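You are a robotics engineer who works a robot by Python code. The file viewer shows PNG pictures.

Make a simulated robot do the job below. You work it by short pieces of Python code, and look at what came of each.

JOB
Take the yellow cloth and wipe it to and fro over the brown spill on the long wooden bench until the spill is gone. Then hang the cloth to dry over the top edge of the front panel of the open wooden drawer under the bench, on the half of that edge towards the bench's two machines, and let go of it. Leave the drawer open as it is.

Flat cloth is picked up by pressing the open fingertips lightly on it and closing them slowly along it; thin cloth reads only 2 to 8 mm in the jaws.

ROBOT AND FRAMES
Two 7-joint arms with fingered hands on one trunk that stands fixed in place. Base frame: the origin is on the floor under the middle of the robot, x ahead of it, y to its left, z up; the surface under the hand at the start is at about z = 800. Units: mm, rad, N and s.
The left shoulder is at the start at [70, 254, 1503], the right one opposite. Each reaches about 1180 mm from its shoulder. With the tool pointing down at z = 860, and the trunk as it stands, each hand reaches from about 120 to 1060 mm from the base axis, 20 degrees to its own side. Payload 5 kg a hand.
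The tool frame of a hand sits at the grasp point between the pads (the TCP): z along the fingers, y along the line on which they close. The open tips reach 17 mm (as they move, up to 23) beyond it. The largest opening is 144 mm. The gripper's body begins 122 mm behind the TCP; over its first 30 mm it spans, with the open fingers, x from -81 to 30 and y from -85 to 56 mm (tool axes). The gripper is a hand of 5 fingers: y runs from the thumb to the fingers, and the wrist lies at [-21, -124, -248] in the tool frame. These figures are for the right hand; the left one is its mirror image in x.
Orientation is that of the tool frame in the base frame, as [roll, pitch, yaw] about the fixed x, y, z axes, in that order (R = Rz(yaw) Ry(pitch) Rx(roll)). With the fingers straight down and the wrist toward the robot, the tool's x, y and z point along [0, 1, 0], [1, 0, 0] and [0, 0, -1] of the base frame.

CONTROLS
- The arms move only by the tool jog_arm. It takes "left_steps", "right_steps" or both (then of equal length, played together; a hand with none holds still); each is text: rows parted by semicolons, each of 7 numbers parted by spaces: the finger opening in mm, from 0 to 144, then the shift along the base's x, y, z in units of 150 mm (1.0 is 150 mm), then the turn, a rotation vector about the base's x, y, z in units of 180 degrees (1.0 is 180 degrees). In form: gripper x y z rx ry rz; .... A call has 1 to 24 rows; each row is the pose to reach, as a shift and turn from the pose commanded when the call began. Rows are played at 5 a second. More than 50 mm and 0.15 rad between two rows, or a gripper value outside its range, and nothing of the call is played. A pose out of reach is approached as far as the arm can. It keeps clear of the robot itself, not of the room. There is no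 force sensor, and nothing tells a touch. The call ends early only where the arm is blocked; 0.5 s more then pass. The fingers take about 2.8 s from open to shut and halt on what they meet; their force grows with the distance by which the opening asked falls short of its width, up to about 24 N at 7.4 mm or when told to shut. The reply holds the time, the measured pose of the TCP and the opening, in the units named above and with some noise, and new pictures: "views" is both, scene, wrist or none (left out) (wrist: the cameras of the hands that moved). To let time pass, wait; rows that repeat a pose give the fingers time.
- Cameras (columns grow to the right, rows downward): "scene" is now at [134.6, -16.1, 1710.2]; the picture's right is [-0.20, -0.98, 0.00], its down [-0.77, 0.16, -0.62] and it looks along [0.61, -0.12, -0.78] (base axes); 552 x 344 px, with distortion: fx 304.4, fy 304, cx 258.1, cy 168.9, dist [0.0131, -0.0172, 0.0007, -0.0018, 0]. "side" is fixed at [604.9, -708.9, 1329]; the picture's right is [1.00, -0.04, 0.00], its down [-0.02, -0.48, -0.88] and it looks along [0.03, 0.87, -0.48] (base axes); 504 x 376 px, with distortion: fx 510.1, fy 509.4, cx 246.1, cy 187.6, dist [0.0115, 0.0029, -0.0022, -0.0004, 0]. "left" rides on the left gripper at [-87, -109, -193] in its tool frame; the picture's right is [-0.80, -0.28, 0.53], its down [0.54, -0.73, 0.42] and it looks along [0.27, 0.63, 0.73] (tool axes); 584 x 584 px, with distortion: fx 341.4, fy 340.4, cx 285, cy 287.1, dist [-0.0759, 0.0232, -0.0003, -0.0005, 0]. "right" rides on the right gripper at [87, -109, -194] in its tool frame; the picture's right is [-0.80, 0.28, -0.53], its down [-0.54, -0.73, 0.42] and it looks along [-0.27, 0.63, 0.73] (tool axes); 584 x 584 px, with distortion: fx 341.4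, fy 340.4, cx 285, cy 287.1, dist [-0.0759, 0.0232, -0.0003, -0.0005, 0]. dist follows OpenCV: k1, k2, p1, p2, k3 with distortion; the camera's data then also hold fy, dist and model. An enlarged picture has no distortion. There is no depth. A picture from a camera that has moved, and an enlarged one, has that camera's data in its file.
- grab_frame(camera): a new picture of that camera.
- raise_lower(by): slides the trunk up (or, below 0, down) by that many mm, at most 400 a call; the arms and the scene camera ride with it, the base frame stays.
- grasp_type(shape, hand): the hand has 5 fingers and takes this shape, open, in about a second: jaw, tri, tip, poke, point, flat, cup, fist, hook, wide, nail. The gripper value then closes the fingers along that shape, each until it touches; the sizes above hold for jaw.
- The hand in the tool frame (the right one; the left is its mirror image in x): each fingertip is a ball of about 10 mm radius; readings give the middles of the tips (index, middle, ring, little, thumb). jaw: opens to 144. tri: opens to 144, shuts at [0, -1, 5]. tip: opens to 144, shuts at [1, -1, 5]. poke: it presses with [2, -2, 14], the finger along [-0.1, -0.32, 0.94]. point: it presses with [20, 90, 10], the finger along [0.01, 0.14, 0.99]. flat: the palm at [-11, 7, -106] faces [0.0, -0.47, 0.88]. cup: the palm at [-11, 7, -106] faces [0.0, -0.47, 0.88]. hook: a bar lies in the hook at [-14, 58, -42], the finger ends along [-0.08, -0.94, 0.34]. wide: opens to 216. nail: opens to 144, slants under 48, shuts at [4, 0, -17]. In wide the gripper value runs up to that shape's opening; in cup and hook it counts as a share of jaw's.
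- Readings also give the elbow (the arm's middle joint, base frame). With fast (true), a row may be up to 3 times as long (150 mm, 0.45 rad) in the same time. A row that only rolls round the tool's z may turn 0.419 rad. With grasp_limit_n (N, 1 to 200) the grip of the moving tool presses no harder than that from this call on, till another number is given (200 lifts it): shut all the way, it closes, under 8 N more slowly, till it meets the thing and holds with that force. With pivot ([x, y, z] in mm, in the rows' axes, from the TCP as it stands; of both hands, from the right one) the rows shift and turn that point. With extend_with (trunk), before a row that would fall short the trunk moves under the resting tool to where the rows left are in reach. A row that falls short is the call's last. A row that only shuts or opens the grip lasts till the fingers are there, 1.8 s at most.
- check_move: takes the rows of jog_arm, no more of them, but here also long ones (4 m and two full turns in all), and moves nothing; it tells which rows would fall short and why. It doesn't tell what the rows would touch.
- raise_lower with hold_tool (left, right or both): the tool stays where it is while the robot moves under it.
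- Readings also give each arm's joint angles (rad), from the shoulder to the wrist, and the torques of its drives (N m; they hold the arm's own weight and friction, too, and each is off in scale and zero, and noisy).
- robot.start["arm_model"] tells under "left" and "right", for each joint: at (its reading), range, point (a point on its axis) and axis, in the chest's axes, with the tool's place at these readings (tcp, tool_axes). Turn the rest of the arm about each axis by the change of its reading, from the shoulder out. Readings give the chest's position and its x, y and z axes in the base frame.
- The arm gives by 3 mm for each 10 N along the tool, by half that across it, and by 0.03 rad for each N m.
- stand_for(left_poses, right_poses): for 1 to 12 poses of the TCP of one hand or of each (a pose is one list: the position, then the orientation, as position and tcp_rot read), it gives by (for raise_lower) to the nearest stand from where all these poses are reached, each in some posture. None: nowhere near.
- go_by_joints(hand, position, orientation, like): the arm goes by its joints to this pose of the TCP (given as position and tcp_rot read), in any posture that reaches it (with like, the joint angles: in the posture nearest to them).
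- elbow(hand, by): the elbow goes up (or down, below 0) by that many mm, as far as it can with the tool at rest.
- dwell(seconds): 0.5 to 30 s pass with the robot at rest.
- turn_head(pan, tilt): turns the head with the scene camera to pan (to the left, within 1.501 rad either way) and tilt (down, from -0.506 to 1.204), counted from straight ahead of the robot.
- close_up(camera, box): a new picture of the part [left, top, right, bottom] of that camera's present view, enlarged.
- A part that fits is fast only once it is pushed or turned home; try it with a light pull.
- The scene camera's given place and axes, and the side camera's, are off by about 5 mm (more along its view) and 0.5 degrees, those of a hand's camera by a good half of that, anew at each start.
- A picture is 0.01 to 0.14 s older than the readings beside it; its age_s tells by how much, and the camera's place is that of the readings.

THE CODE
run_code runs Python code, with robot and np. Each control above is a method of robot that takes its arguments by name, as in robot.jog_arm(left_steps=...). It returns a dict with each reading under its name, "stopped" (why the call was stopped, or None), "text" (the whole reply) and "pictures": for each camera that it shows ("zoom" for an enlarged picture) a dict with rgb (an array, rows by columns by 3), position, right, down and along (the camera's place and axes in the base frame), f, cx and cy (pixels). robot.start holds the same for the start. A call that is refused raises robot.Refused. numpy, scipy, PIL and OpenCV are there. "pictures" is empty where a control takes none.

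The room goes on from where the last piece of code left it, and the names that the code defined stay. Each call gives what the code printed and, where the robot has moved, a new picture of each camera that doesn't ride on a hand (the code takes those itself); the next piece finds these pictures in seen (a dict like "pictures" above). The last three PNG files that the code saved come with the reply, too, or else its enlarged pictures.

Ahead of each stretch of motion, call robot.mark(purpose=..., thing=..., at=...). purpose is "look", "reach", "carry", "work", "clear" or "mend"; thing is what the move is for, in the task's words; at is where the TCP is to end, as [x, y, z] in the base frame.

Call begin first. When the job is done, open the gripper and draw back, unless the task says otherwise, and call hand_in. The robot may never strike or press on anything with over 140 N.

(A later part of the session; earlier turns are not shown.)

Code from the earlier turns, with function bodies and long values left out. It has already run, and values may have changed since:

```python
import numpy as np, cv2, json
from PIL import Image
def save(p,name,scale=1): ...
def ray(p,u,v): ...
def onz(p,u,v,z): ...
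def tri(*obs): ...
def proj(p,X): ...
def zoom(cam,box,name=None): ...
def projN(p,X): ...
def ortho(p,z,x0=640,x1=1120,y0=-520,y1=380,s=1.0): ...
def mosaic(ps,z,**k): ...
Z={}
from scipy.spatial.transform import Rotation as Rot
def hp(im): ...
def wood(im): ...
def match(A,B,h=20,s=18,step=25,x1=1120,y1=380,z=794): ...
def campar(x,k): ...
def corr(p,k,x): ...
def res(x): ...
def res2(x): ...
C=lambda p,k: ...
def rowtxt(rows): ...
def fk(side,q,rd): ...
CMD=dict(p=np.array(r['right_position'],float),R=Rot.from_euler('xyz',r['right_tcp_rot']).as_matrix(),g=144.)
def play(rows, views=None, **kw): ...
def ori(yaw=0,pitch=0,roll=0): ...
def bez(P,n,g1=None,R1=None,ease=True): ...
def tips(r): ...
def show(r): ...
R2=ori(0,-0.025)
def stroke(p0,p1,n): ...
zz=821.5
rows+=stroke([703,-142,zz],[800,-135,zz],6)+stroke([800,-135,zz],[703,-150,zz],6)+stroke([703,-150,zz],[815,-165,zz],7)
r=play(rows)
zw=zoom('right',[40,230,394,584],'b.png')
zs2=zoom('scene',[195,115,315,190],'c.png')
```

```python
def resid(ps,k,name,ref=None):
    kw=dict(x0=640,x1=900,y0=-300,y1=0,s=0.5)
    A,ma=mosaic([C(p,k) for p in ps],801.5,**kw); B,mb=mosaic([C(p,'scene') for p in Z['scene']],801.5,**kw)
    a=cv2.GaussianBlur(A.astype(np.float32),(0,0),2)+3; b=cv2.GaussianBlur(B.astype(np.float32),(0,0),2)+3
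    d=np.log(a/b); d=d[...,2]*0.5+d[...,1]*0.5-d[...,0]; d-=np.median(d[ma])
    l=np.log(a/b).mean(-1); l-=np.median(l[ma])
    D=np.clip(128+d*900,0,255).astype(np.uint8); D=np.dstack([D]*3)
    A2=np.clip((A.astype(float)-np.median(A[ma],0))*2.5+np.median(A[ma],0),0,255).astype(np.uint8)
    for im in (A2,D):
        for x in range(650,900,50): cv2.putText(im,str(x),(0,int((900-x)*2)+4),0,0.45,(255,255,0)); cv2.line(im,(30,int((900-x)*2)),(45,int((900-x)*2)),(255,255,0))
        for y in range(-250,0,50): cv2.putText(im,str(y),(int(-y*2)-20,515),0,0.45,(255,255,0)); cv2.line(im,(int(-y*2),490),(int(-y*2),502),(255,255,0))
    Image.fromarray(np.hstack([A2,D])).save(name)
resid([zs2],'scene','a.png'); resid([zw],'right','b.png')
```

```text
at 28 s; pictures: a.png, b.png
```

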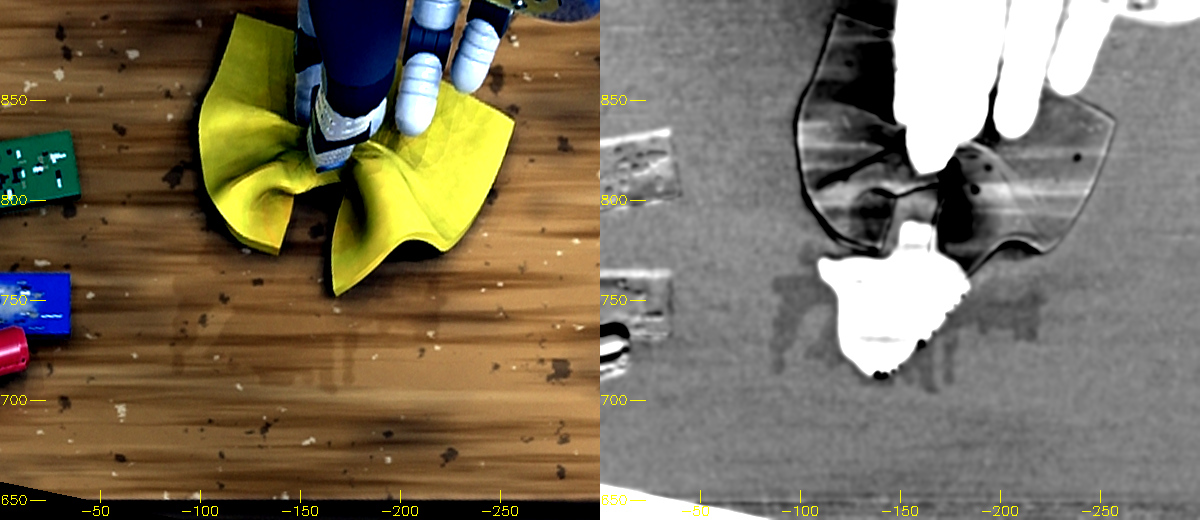

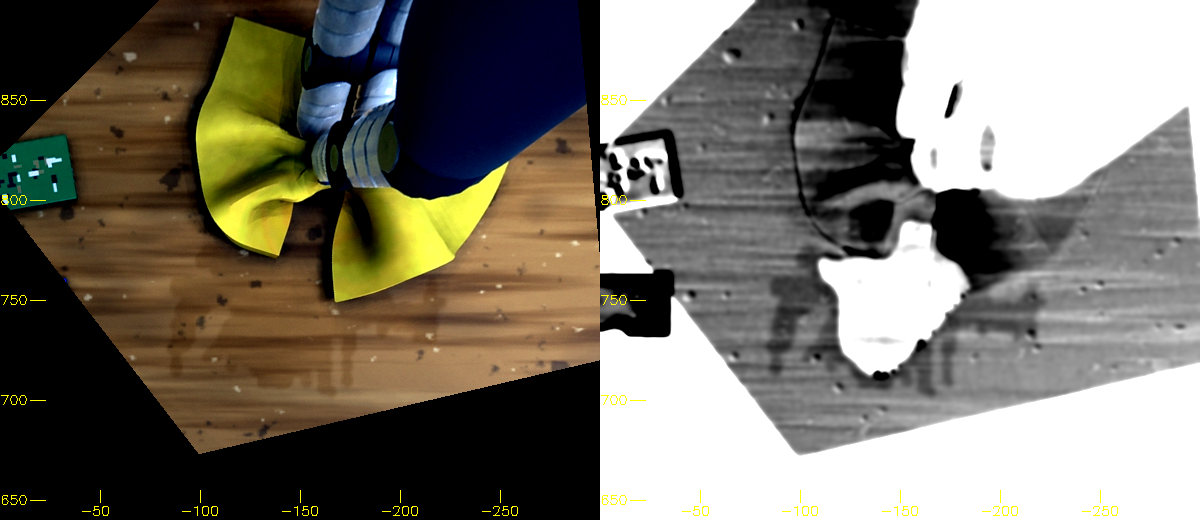

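```python
robot.mark(purpose='work',thing='brown spill',at=[820,-140,822])
way=[[815,-165],[690,-195],[785,-180],[690,-155],[780,-130],[690,-123]]
rows=[]
for a,b in zip(way[:-1],way[1:]): rows+=stroke(a+[zz],b+[zz],6)
r=play(rows[:24]); 
r=play(rows[24:]+stroke(way[-1]+[zz],[822,-135,zz],8)); show(r)
zt=zoom('side',[260,240,440,376],'c.png'); zw=zoom('right',[40,230,394,584]); zs2=zoom('scene',[195,115,315,190])
resid([zs2],'scene','a.png'); resid([zw],'right','b.png')
```

```text
t 36.8 pos [822.4, -135.6, 824.6] cmd [ 822.  -135.   821.5] rot [3.117, 0.0, 1.574] w 2.6
 tips [[8.3, 14.0, 5.7], [-15.7, 10.4, 3.5], [-39.1, 6.7, -0.2], [-60.9, 9.8, -16.4], [1.0, -4.9, 2.0]]
 tips base [[836.5, -127.3, 819.2], [832.9, -151.3, 821.4], [829.2, -174.7, 825.0], [832.0, -196.5, 841.2], [817.5, -134.6, 822.5]]
 tq [39.2, 8.15, 18.49, 0.1, -2.17, -0.22, 0.1] q [1.15, 0.616, -1.559, 1.593, -2.58, 1.058, -1.885]
 elbows [438.2, -495.2, 1180.4] [209.2, 392.8, 914.7] chest [6.8, -0.5, 1341.0]
at 37 s; pictures: scene, side, c.png, a.png, b.png
```

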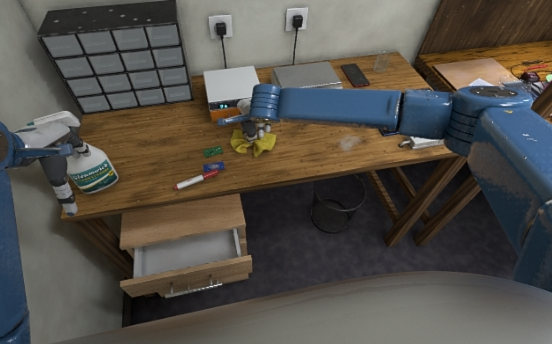

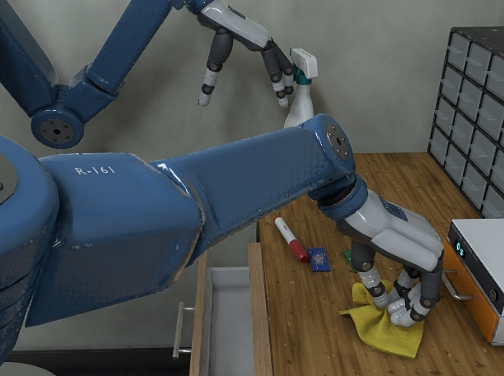

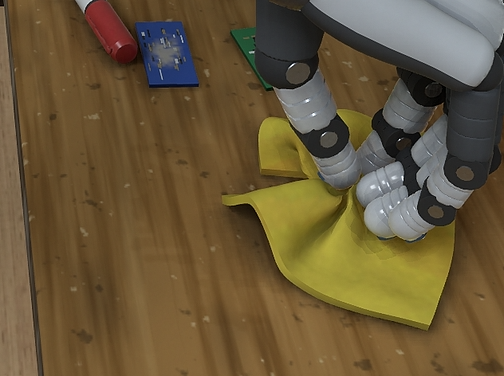

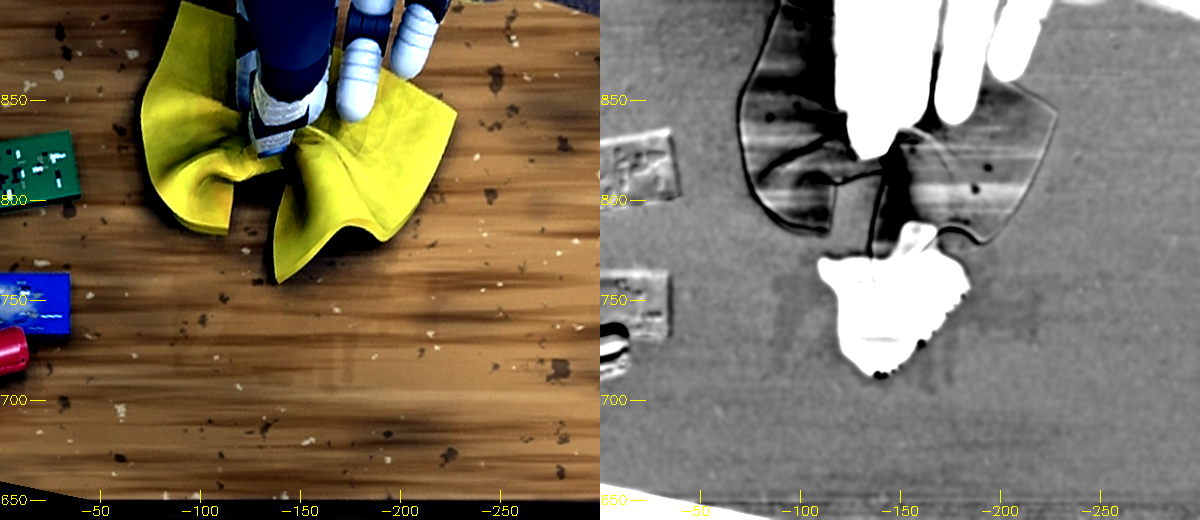

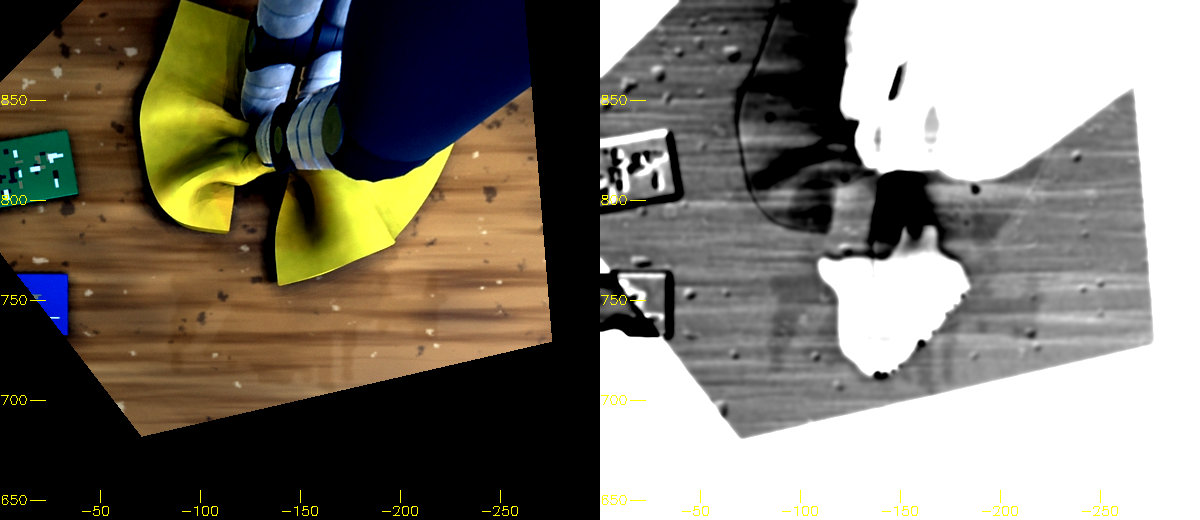

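```python
zs_prev=zs2
robot.mark(purpose='work',thing='brown spill',at=[822,-150,822])
way=[[822,-135],[692,-120],[780,-122],[690,-150],[778,-165],[690,-190],[778,-195],[690,-168]]
rows=[]
for i,(a,b) in enumerate(zip(way[:-1],way[1:])): rows+=stroke(a+[zz],b+[zz],7 if i==0 else 5)
rows+=stroke(way[-1]+[zz],[822,-150,zz],7)
r=play(rows[:22]); r=play(rows[22:]); show(r)
zt=zoom('side',[260,240,440,376],'c.png'); zw=zoom('right',[40,230,394,584]); zs2=zoom('scene',[195,115,315,190])
resid([zs2],'scene','a.png'); resid([zw],'right','b.png')
```

```text
t 46.3 pos [821.7, -150.6, 823.9] cmd [ 822.  -150.   821.5] rot [3.117, 0.002, 1.574] w 2.6
 tips [[8.3, 14.0, 5.7], [-15.7, 10.4, 3.5], [-39.1, 6.7, -0.2], [-60.9, 9.8, -16.4], [1.0, -4.9, 2.0]]
 tips base [[835.8, -142.3, 818.5], [832.2, -166.3, 820.7], [828.5, -189.7, 824.3], [831.3, -211.4, 840.7], [816.8, -149.6, 821.8]]
 tq [39.31, 8.97, 18.48, 0.43, -2.0, -0.26, 0.15] q [1.147, 0.639, -1.557, 1.599, -2.578, 1.042, -1.897]
 elbows [429.3, -504.6, 1181.5] [207.9, 394.9, 917.2] chest [6.2, -0.9, 1342.3]
at 46 s; pictures: scene, side, c.png, a.png, b.png
```

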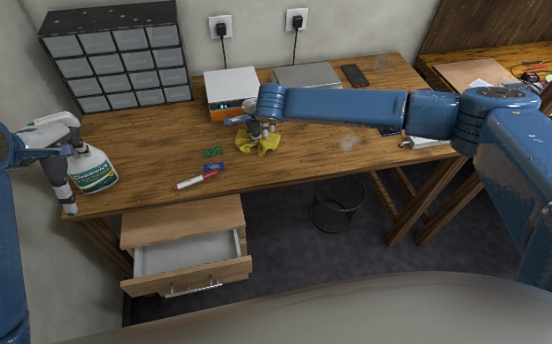

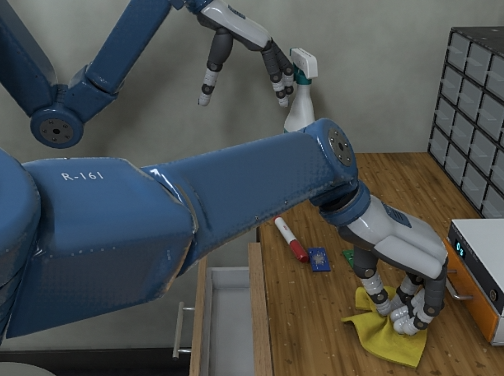

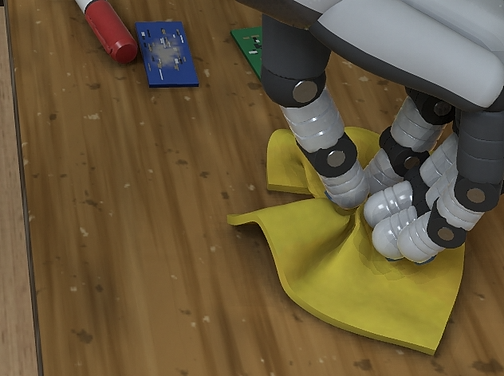

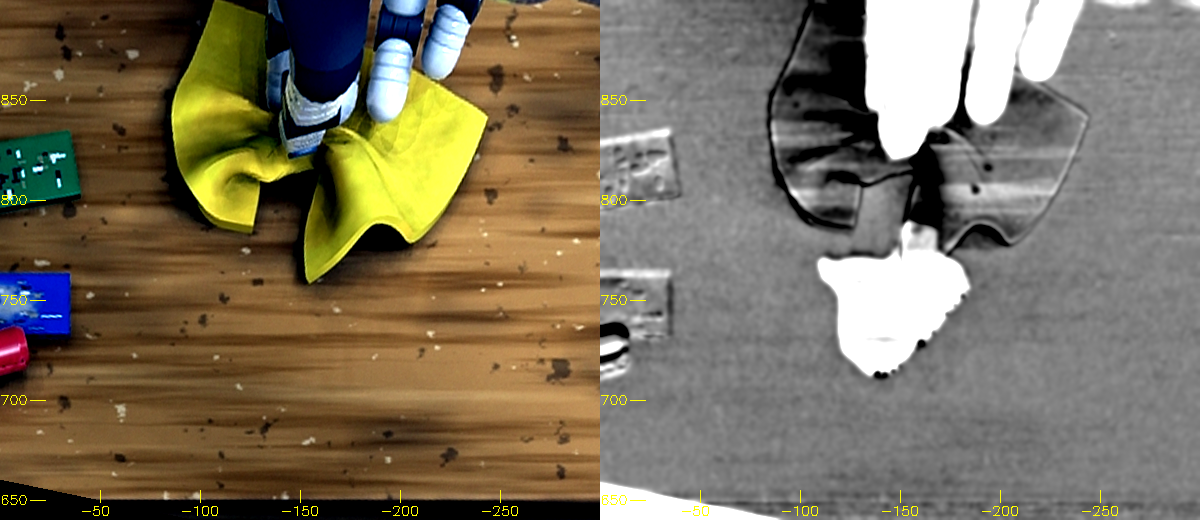

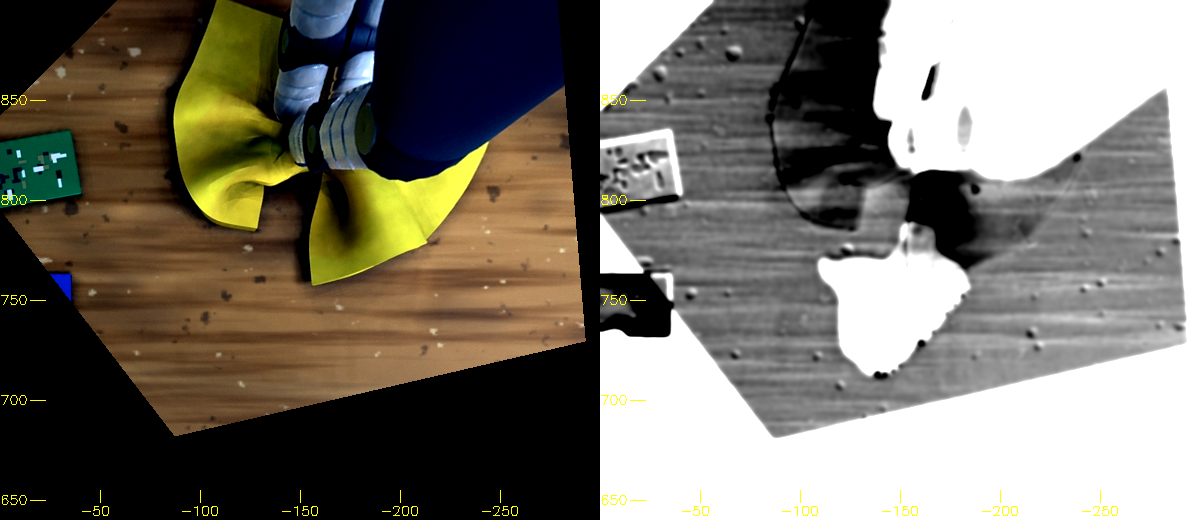

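```python
robot.mark(purpose='carry',thing='yellow cloth',at=[528,35,600])
rows=[(0,[818,-150,828],R2),(0,[808,-150,843],R2),(0,[792,-149,864],R2),(0,[770,-147,886],R2),(0,[742,-143,903],R2),(0,[710,-135,912],R2),
      (0,[677,-123,913],R2),(0,[645,-106,906],R2),(0,[617,-85,891],R2),(0,[595,-61,869],R2),(0,[580,-37,842],R2),(0,[572,-14,812],R2),
      (0,[568,5,781],R2),(0,[566,20,750],R2),(0,[565,30,722],R2),(0,[565,35,702],R2),(0,[565,36,692],R2)]
print(robot.check_move(right_steps=rowtxt([[g,*(np.array(p)-CMD['p']),*Rot.from_matrix(R@CMD['R'].T).as_rotvec()] for g,p,R in rows]+[[0,*(np.array([520,36,580])-CMD['p']),0,0,0]]))['text'])
r=play(rows); show(r)
zs2=zoom('scene',[195,115,315,190]); resid([zs2],'scene','a.png')
zw=zoom('right',[60,200,444,584],'b.png'); zt=zoom('side',[140,240,320,376],'c.png')
```

```text
every row is in reach
right fingertips at the last pose, as now bent (base frame): [[534.0, 43.0, 574.0], [530.0, 19.0, 576.0], [527.0, -4.0, 580.0], [530.0, -26.0, 597.0], [515.0, 36.0, 578.0]]
t 50.2 pos [562.7, 36.9, 691.8] cmd [565.  36. 692.] rot [3.112, 0.002, 1.573] w 2.6
 tips [[8.3, 14.0, 5.7], [-16.2, 10.3, 5.6], [-39.1, 6.7, -0.2], [-60.9, 9.8, -16.4], [1.0, -4.9, 2.0]]
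 tips base [[576.8, 45.2, 686.5], [573.2, 20.7, 686.5], [569.5, -2.2, 692.3], [572.1, -23.9, 708.6], [557.9, 37.9, 689.7]]
 tq [33.1, 3.34, 17.38, 2.21, -2.12, 1.72, 0.1] q [1.148, 0.305, -2.072, 1.838, -2.864, 1.358, -1.138]
 elbows [476.2, -364.6, 1139.6] [207.9, 394.9, 917.2] chest [6.0, 0.1, 1343.1]
at 51 s; pictures: scene, side, a.png, b.png, c.png
```

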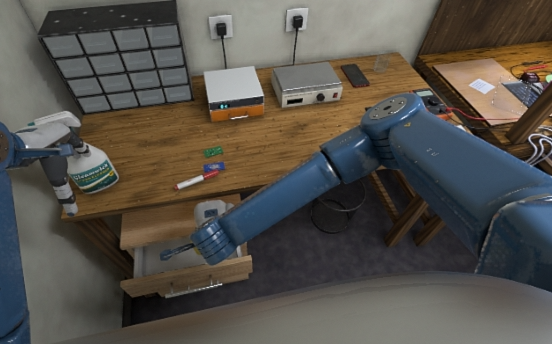

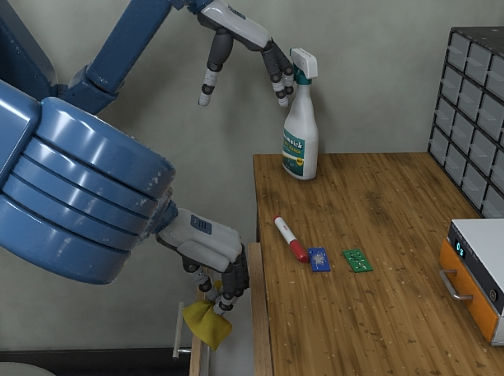

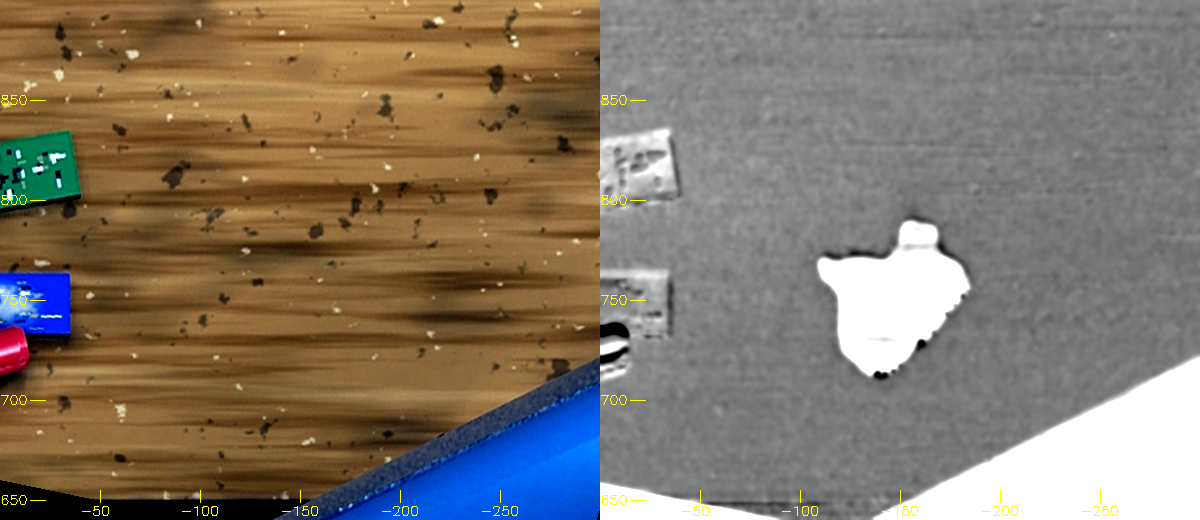

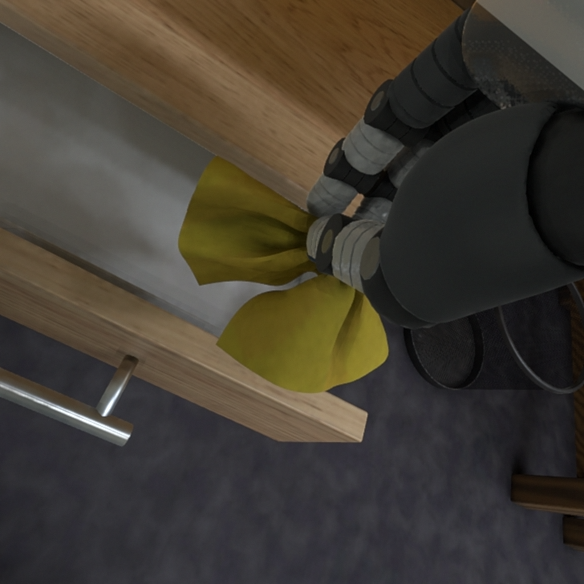

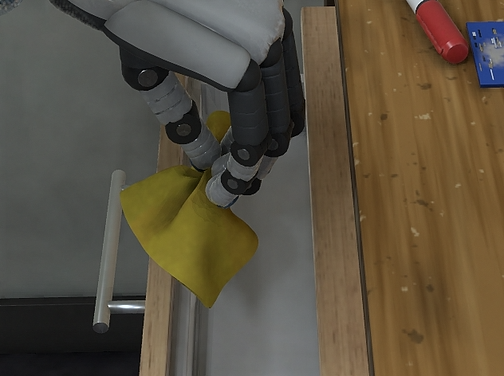

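```python
zw=zoom('right',[160,280,340,480],'a.png'); zt=zoom('side',[170,275,260,360],'b.png')
L1=robot.grab_frame(camera='left')['pictures']['left']; save(L1,'c.png',1.5)
```

```text
at 51 s; pictures: a.png, b.png, c.png
```

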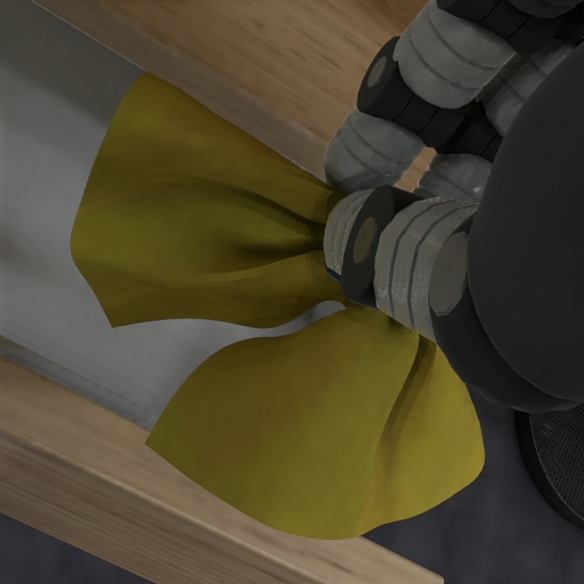

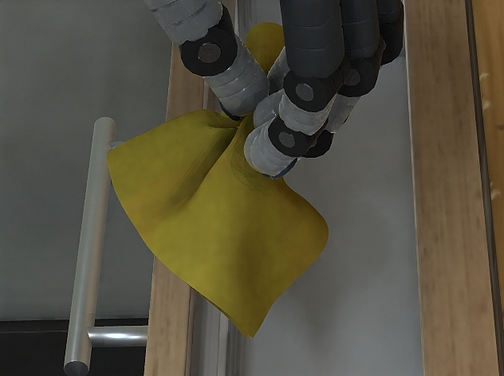

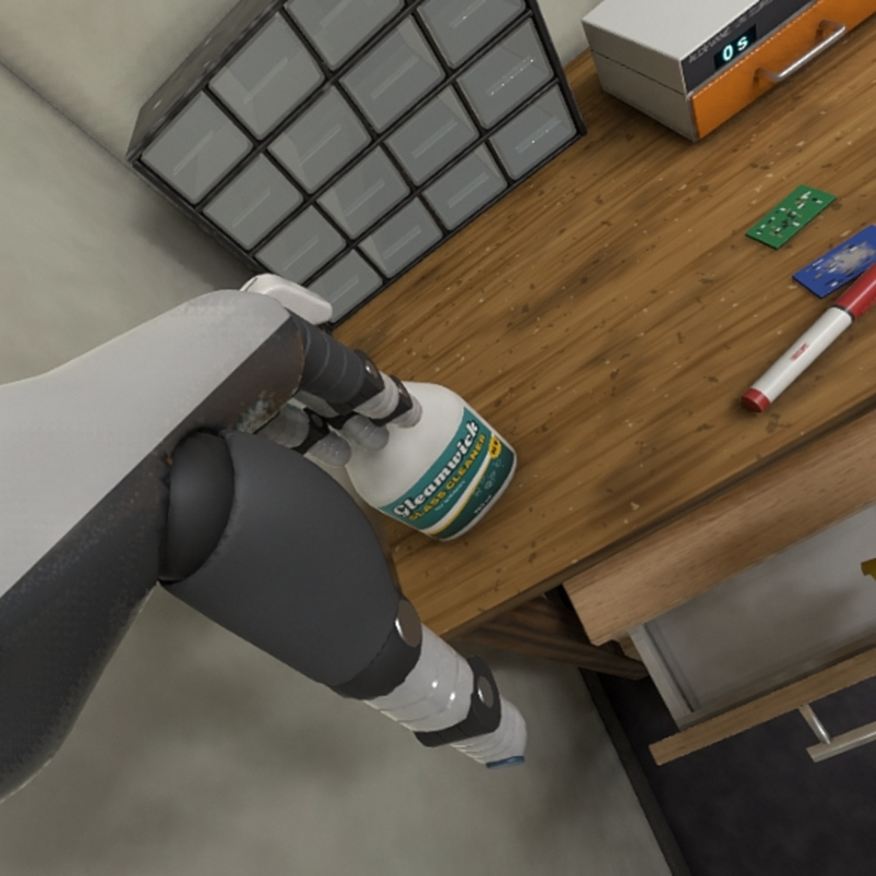

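```python
cw,ct=C(zw,'right'),C(zt,'side')
print('NR',tri((cw,147,443),(ct,108,152)))
print('left lobe top',tri((cw,147,72),(ct,265,24)))
print('right lobe',tri((cw,482,470),(ct,327,238)))
pin=np.array([567,38,684.])
def sph(p,u,v,rad,c=pin):
    o,d=ray(p,u,v); b=(c-o)@d; h=rad**2-(np.linalg.norm(c-o)**2-b*b)
    return [(o+d*(b+s*np.sqrt(max(h,0)))).round() for s in (-1,1)]
for rad in (70,80,90): print('NL',rad,sph(cw,113,327,rad))
for rad in (95,105,115): print('FR',rad,sph(ct,250,338,rad))
for rad in (70,80): print('left edge',rad,sph(cw,72,245,rad),sph(cw,147,72,rad),'right edge',sph(cw,330,540,rad))
zp=zoom('right',[0,330,320,560],'a.png'); zq=zoom('left',[500,330,584,420],'b.png')
W=robot.grab_frame(camera='right')['pictures']['right']
im=np.array(W['rgb']).copy(); im=cv2.resize(im,None,fx=1.5,fy=1.5,interpolation=cv2.INTER_CUBIC)
for x in (517,534):
    pts=projN(C(W,'right'),np.array([[x,y,575] for y in np.linspace(-75,150,20)]))*1.5+0.25
    cv2.polylines(im,[pts.astype(np.int32)],False,(255,0,0),1)
Image.fromarray(im).save('c.png')
```

```text
NR (array([506.3,  55.8, 645.6]), [6.5, 6.5])
left lobe top (array([572.4, 102.1, 678.5]), [3.9, 3.9])
right lobe (array([569.8, -25.2, 655.7]), [28.0, 28.0])
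NL 70 [array([517.,  86., 692.]), array([537.,  74., 632.])]
NL 80 [array([511.,  89., 709.]), array([543.,  70., 615.])]
NL 90 [array([506.,  92., 722.]), array([547.,  68., 601.])]
FR 95 [array([564., -33., 621.]), array([564., -29., 617.])]
FR 105 [array([566., -62., 651.]), array([562.,  -0., 586.])]
FR 115 [array([566., -76., 666.]), array([562.,  14., 572.])]
left edge 70 [array([533.,  98., 677.]), array([542.,  95., 653.])] [array([563., 106., 701.]), array([586., 102., 663.])] right edge [array([499.,  32., 697.]), array([509.,  10., 656.])]
left edge 80 [array([522., 102., 702.]), array([552.,  92., 627.])] [array([551., 108., 720.]), array([598., 100., 644.])] right edge [array([494.,  41., 716.]), array([514.,   1., 637.])]
at 51 s; pictures: a.png, b.png, c.png
```

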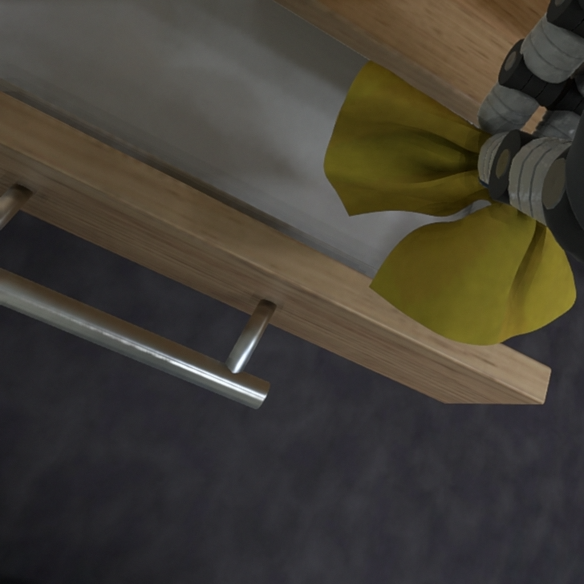

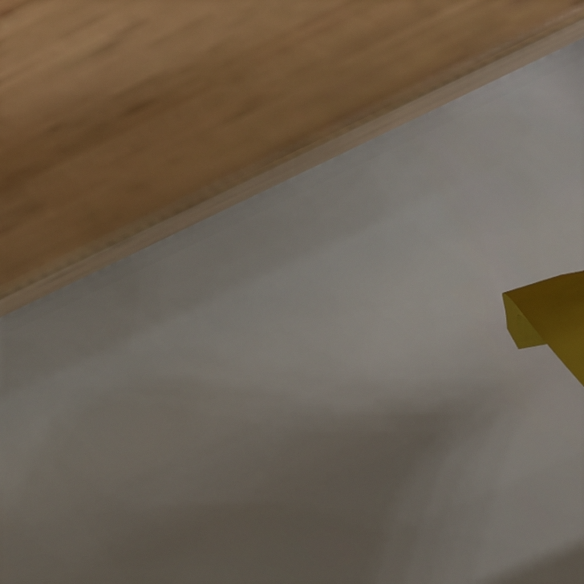

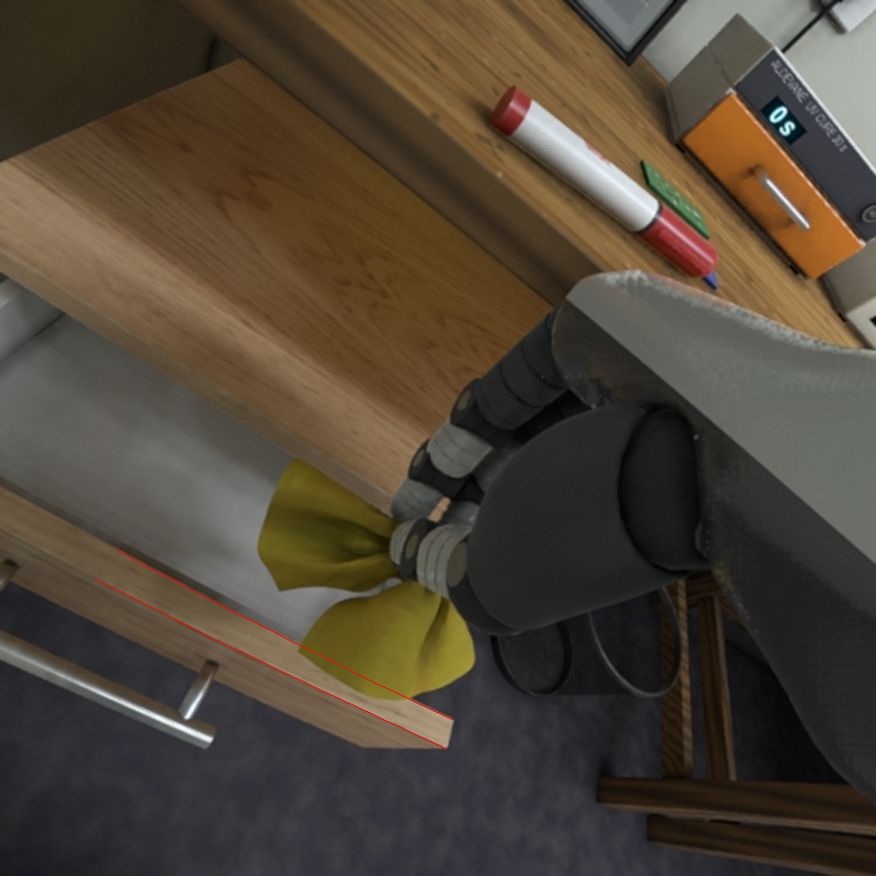

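```python
cq=C(zq,'left')
for rad in (75,85,95): print(rad,'A',sph(cq,503,293,rad),'B',sph(cq,518,348,rad))
print(tri((cq,503,293),(cw,147,72),(ct,265,24)))
print(tri((cq,503,293),(cw,147,72)), tri((cq,584,385),(cw,100,150)))
for rad in (85,95):
    for X in sph(cq,518,348,rad): print(X,proj(cw,X).round(),proj(ct,X).round())
za=zoom('scene',[170,195,260,275],'a.png'); zb=zoom('left',[554,360,584,400],'b.png')
```

```text
75 A [array([581., 110., 702.]), array([589.,  96., 642.])] B [array([573., 112., 693.]), array([579., 102., 647.])]
85 A [array([578., 114., 721.]), array([591.,  92., 623.])] B [array([571., 117., 715.]), array([581.,  98., 625.])]
95 A [array([576., 117., 736.]), array([593.,  89., 608.])] B [array([569., 120., 731.]), array([583.,  94., 609.])]
(array([576.9, 103.2, 676.7]), [7.1, 0.8, 7.9])
(array([585.6, 101.7, 664.3]), [0.3, 0.3]) (array([568.5,  99.7, 649.3]), [1.0, 1.0])
[571. 117. 715.] [142. -16.] [268. -66.]
[581.  98. 625.] [102. 148.] [293. 115.]
[569. 120. 731.] [154. -58.] [262. -99.]
[583.  94. 609.] [ 99. 169.] [298. 148.]
at 51 s; pictures: a.png, b.png
```

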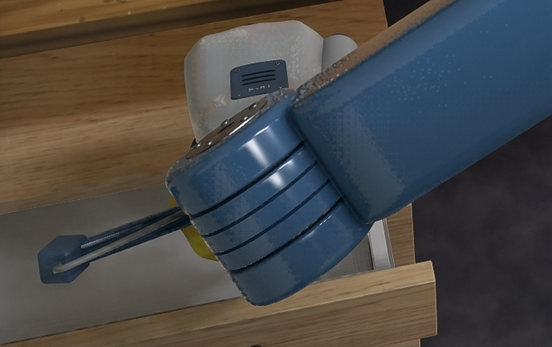

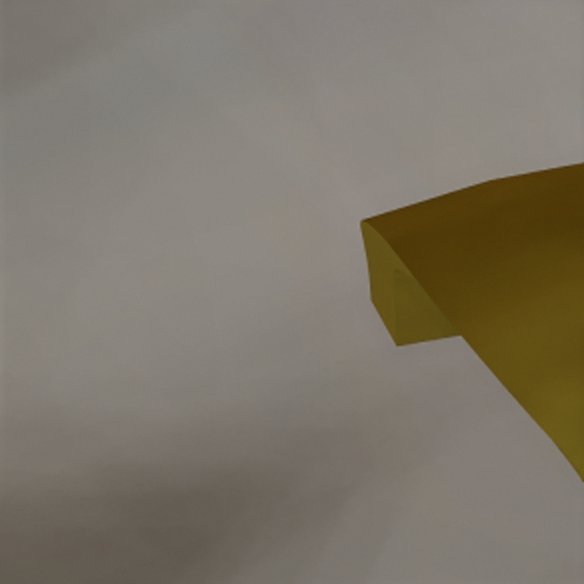

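```python
print(tri((C(za,'scene'),198,255),(cw,113,327)),tri((C(za,'scene'),198,255),(cw,72,245)),tri((C(za,'scene'),215,260),(cw,113,327)))
R3=ori(0.16,-0.025)
rows=bez([[550,36,680],[545,36,668],[545,36,636]],7,R1=R3)
print(robot.check_move(right_steps=rowtxt([[g,*(np.array(p)-CMD['p']),*Rot.from_matrix(R@CMD['R'].T).as_rotvec()] for g,p,R in rows]+[[0,*(np.array([515,36,590])-CMD['p']),0,0,0.16]]))['text'])
r=play(rows); show(r)
zw=zoom('right',[130,250,380,500],'a.png'); zt=zoom('side',[150,280,270,376],'b.png'); za=zoom('scene',[170,215,260,295],'c.png')
```

```text
(array([517.5,  85.9, 695.2]), [2.1, 2.1]) (array([550.4,  92.7, 629.3]), [0.8, 0.8]) (array([529.4,  78.6, 657.5]), [1.2, 1.2])
right hand would fall short: row 8 (row 8: joint 3, 5 at its end (1 is at the shoulder); short by 11.0 mm and 0.017 rad; another posture of the arm reaches the last pose; with extend_with the robot looks for a place from which the rows are in reach)
right fingertips at the last pose, as now bent (base frame): [[528.0, 45.0, 584.0], [528.0, 21.0, 585.0], [528.0, -2.0, 590.0], [534.0, -23.0, 607.0], [510.0, 36.0, 588.0]]
t 52.5 pos [545.7, 36.0, 637.0] cmd [545.  36. 636.] rot [3.11, 0.004, 1.733] w 2.2
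 tips [[8.0, 14.3, 5.7], [-15.8, 10.3, 4.7], [-39.1, 6.7, -0.2], [-60.9, 9.8, -16.4], [1.4, -4.2, 1.9]]
 tips base [[558.7, 46.2, 631.7], [558.6, 22.1, 632.7], [558.6, -1.5, 637.6], [564.7, -22.5, 653.9], [541.4, 36.7, 635.0]]
 tq [35.56, 2.48, 12.96, -1.54, -1.57, 2.1, 0.1] q [1.347, 0.075, -2.499, 1.768, -2.868, 1.127, -0.796]
 elbows [523.0, -268.4, 1213.2] [206.6, 393.7, 917.9] chest [6.5, 2.8, 1344.4]
at 53 s; pictures: scene, side, a.png, b.png, c.png
```

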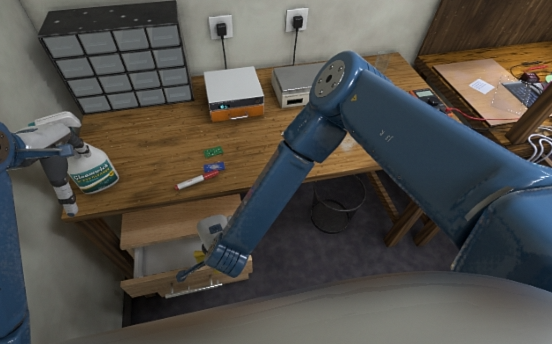

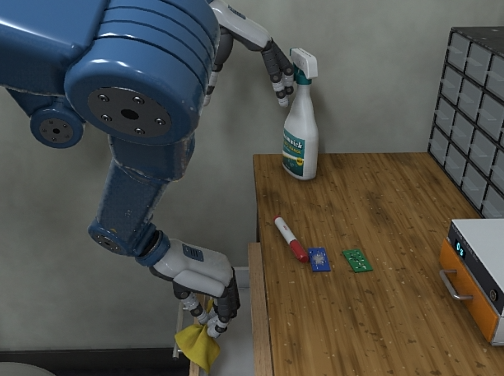

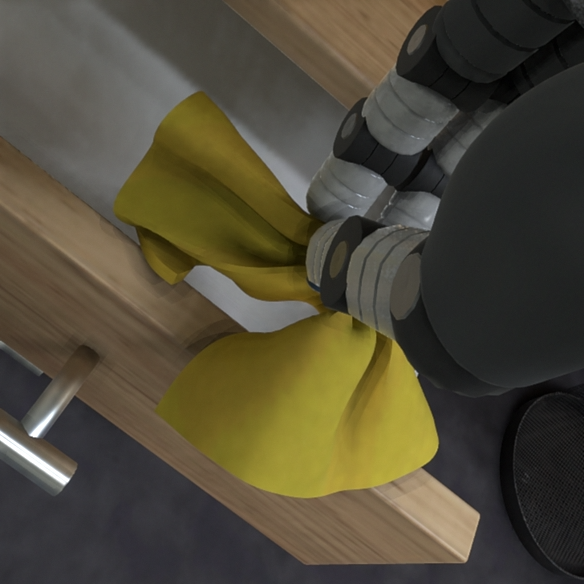

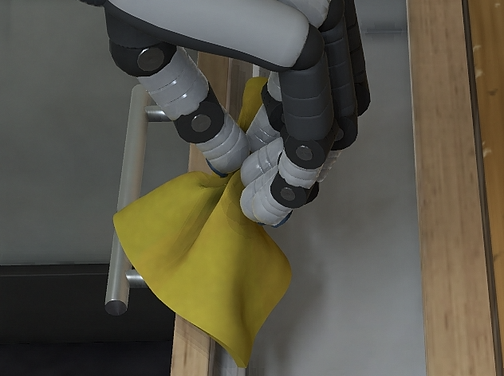

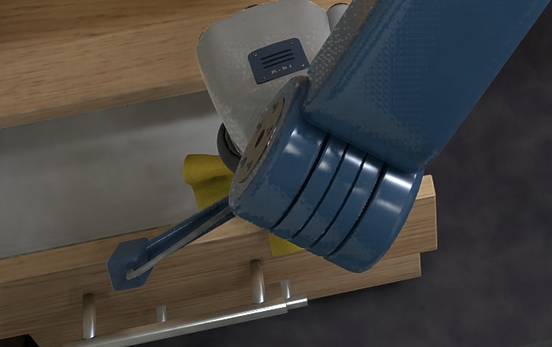

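```python
zw=zoom('right',[165,280,285,400],'a.png'); za=zoom('scene',[185,240,230,278],'b.png'); zq=zoom('left',[524,370,584,450],'c.png')
def chk(rows): print(robot.check_move(right_steps=rowtxt([[g,*(np.array(p)-CMD['p']),*Rot.from_matrix(R@CMD['R'].T).as_rotvec()] for g,p,R in rows]))['text'])
for yw in (0.1,0.05,0):
    chk([(0,[520,36,640],ori(0.12,-0.025)),(0,[505,36,630],ori(yw,-0.025)),(0,[505,36,600],ori(yw,-0.025)),(0,[518,36,592],ori(yw,-0.025))])
```

```text
every row is in reach
right fingertips at the last pose, as now bent (base frame): [[532.0, 45.0, 586.0], [530.0, 20.0, 588.0], [529.0, -3.0, 592.0], [534.0, -24.0, 609.0], [514.0, 36.0, 590.0]]
every row is in reach
right fingertips at the last pose, as now bent (base frame): [[533.0, 44.0, 586.0], [529.0, 20.0, 588.0], [527.0, -3.0, 592.0], [531.0, -25.0, 609.0], [514.0, 36.0, 590.0]]
every row is in reach
right fingertips at the last pose, as now bent (base frame): [[533.0, 43.0, 586.0], [528.0, 19.0, 588.0], [525.0, -4.0, 592.0], [528.0, -26.0, 609.0], [514.0, 36.0, 590.0]]
at 53 s; pictures: scene, side, a.png, b.png, c.png
```

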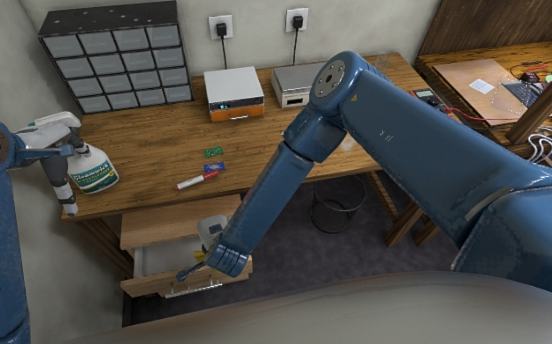

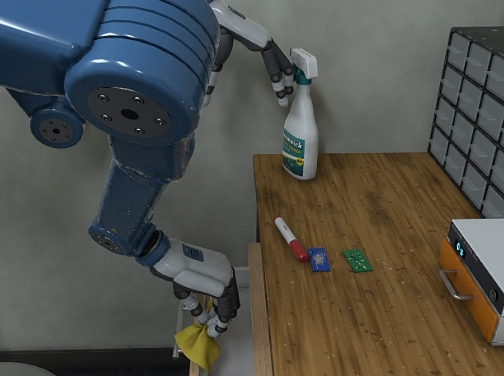

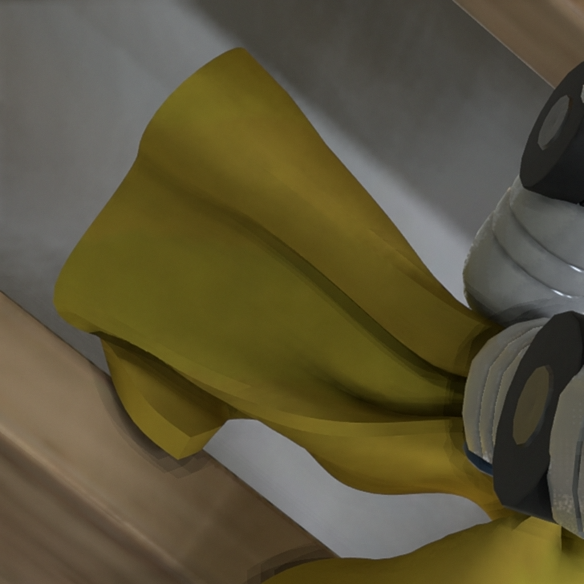

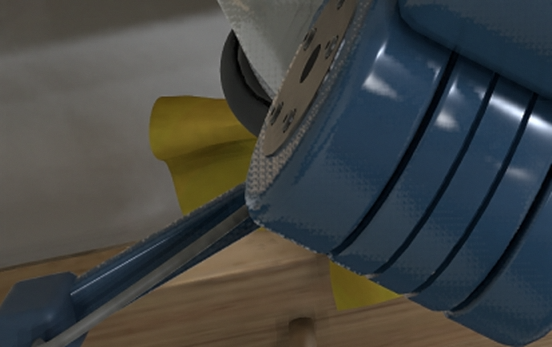

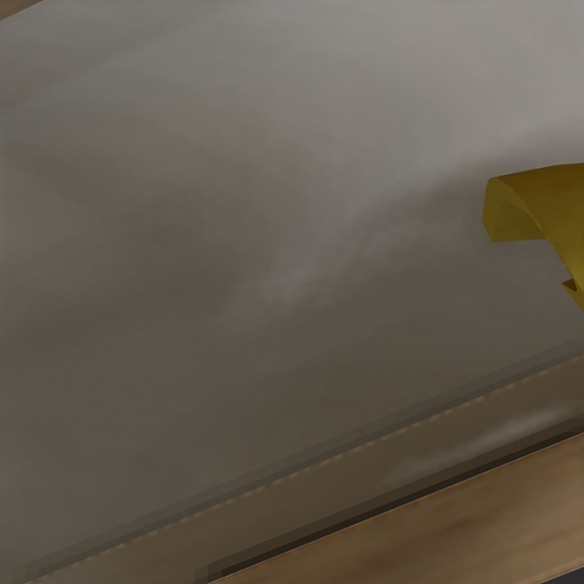

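```python
print(onz(C(zw,'right'),180,458,577).round())
rows=[(0,[539,36,638],ori(0.15,-0.025)),(0,[529,36,640],ori(0.14,-0.025)),(0,[518,36,639],ori(0.12,-0.025)),(0,[510,36,635],ori(0.10,-0.025)),(0,[506,36,630],ori(0.09,-0.025))]
r=play(rows); show(r)
zw=zoom('right',[130,250,380,500],'a.png'); zt=zoom('side',[140,280,260,376],'b.png'); za=zoom('scene',[170,225,260,305],'c.png')
```

```text
[530.  66. 577.]
t 54.4 pos [506.6, 35.4, 629.5] cmd [506.  36. 630.] rot [3.111, 0.001, 1.664] w 2.2
 tips [[8.2, 14.3, 6.3], [-15.8, 10.3, 4.7], [-39.1, 6.7, -0.2], [-60.9, 9.8, -16.4], [1.4, -4.2, 1.9]]
 tips base [[520.3, 44.9, 623.6], [518.5, 20.6, 625.1], [516.9, -2.9, 629.9], [521.5, -24.4, 646.3], [502.3, 36.4, 627.5]]
 tq [32.57, 2.61, 13.17, 0.87, -1.57, 2.38, 0.0] q [1.288, 0.077, -2.473, 1.808, -2.866, 1.248, -0.761]
 elbows [513.1, -270.6, 1187.6] [204.2, 394.2, 913.8] chest [6.4, 2.6, 1344.0]
at 55 s; pictures: scene, side, a.png, b.png, c.png
```

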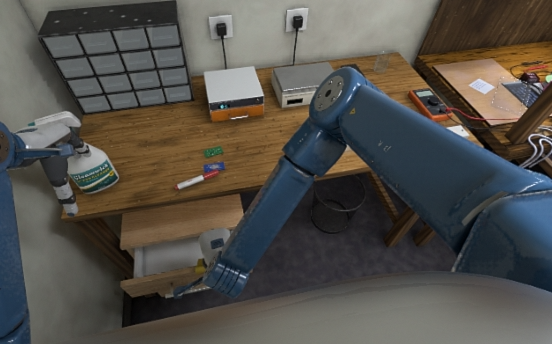

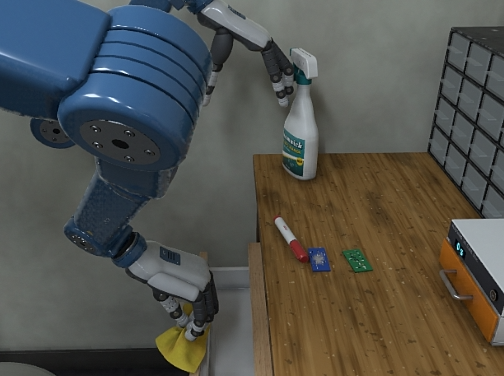

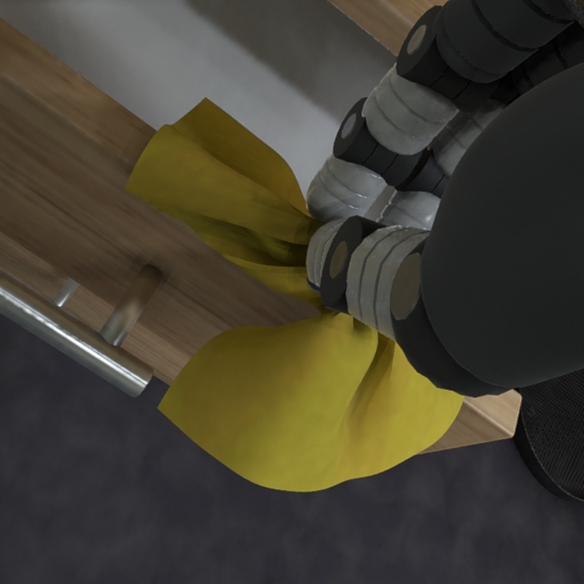

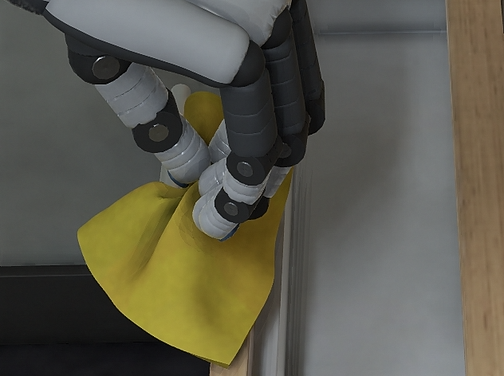

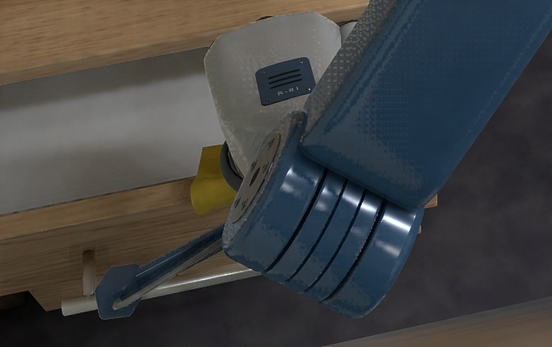

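```python
zw2=zoom('right',[170,280,290,400],'a.png'); zt2=zoom('side',[160,320,235,376],'b.png'); zq=zoom('left',[524,400,584,480],'c.png')
cw=C(zw,'right'); ct=C(zt,'side'); ca=C(za,'scene')
print('FL',tri((cw,206,97),(ca,203,147)))
print('lobe',tri((cw,127,190),(ca,197,214)))
print('FR',onz(ct,230,364,577).round(), onz(ct,230,364,590).round())
print('NR',tri((cw,158,408),(ct,78,231)))
```

```text
FL (array([551.9,  95.7, 586. ]), [0.3, 0.3])
lobe (array([491.1, 100.7, 613.1]), [0.4, 0.4])
FR [526. -42. 577.] [527. -54. 590.]
NR (array([450.2,  50.1, 575.7]), [7.7, 7.7])
at 55 s; pictures: a.png, b.png, c.png
```

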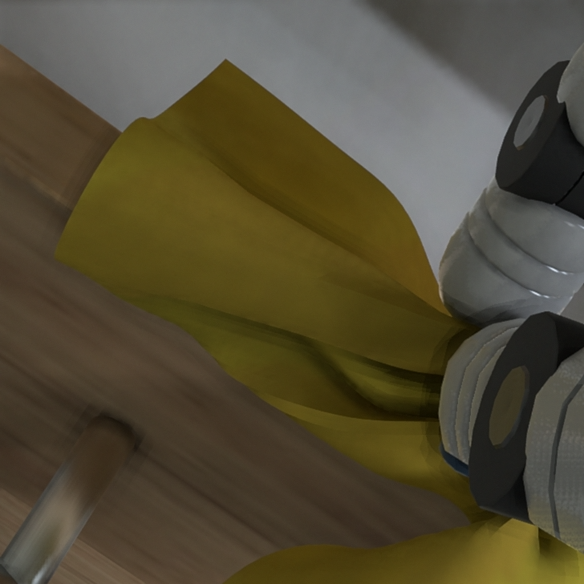

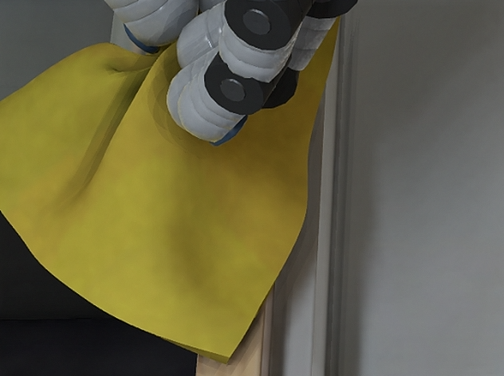

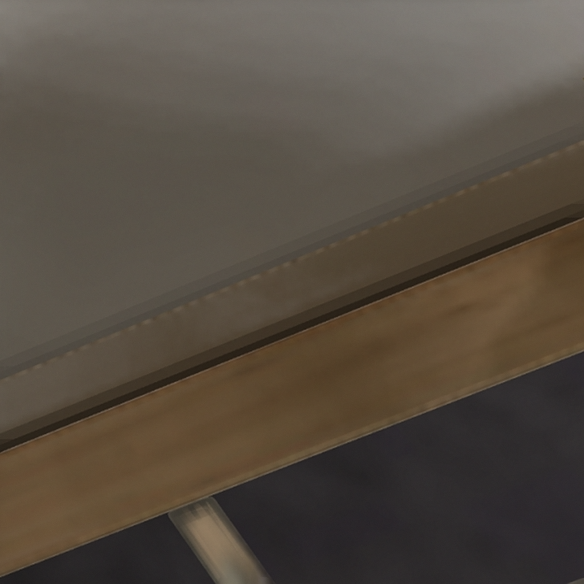

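```python
robot.mark(purpose='mend',thing='yellow cloth, its tucked corner',at=[528,36,660])
rows=[(0,[505,36,640],ori(0.10,-0.025)),(0,[506,36,654],ori(0.11,-0.025)),(0,[511,36,664],ori(0.13,-0.025)),(0,[520,36,665],ori(0.15,-0.025)),(0,[528,36,660],ori(0.16,-0.025))]
r=play(rows); show(r)
zw=zoom('right',[130,250,380,500],'a.png'); zt=zoom('side',[140,280,260,376],'b.png'); za=zoom('scene',[170,225,260,305],'c.png')
```

```text
t 56.9 pos [527.5, 36.0, 659.9] cmd [528.  36. 660.] rot [3.111, -0.001, 1.73] w 2.2
 tips [[7.2, 15.2, 5.6], [-15.8, 10.3, 4.7], [-39.1, 6.7, -0.2], [-60.9, 9.8, -16.4], [1.4, -4.2, 1.9]]
 tips base [[541.5, 45.5, 654.8], [540.3, 22.1, 655.5], [540.3, -1.5, 660.3], [546.3, -22.7, 676.5], [523.2, 36.7, 657.9]]
 tq [33.53, 3.32, 13.39, -0.05, -1.71, 2.34, 0.28] q [1.354, 0.11, -2.459, 1.845, -2.868, 1.187, -0.824]
 elbows [519.6, -282.1, 1216.6] [204.2, 394.2, 913.8] chest [6.5, 2.4, 1344.6]
at 58 s; pictures: scene, side, a.png, b.png, c.png
```

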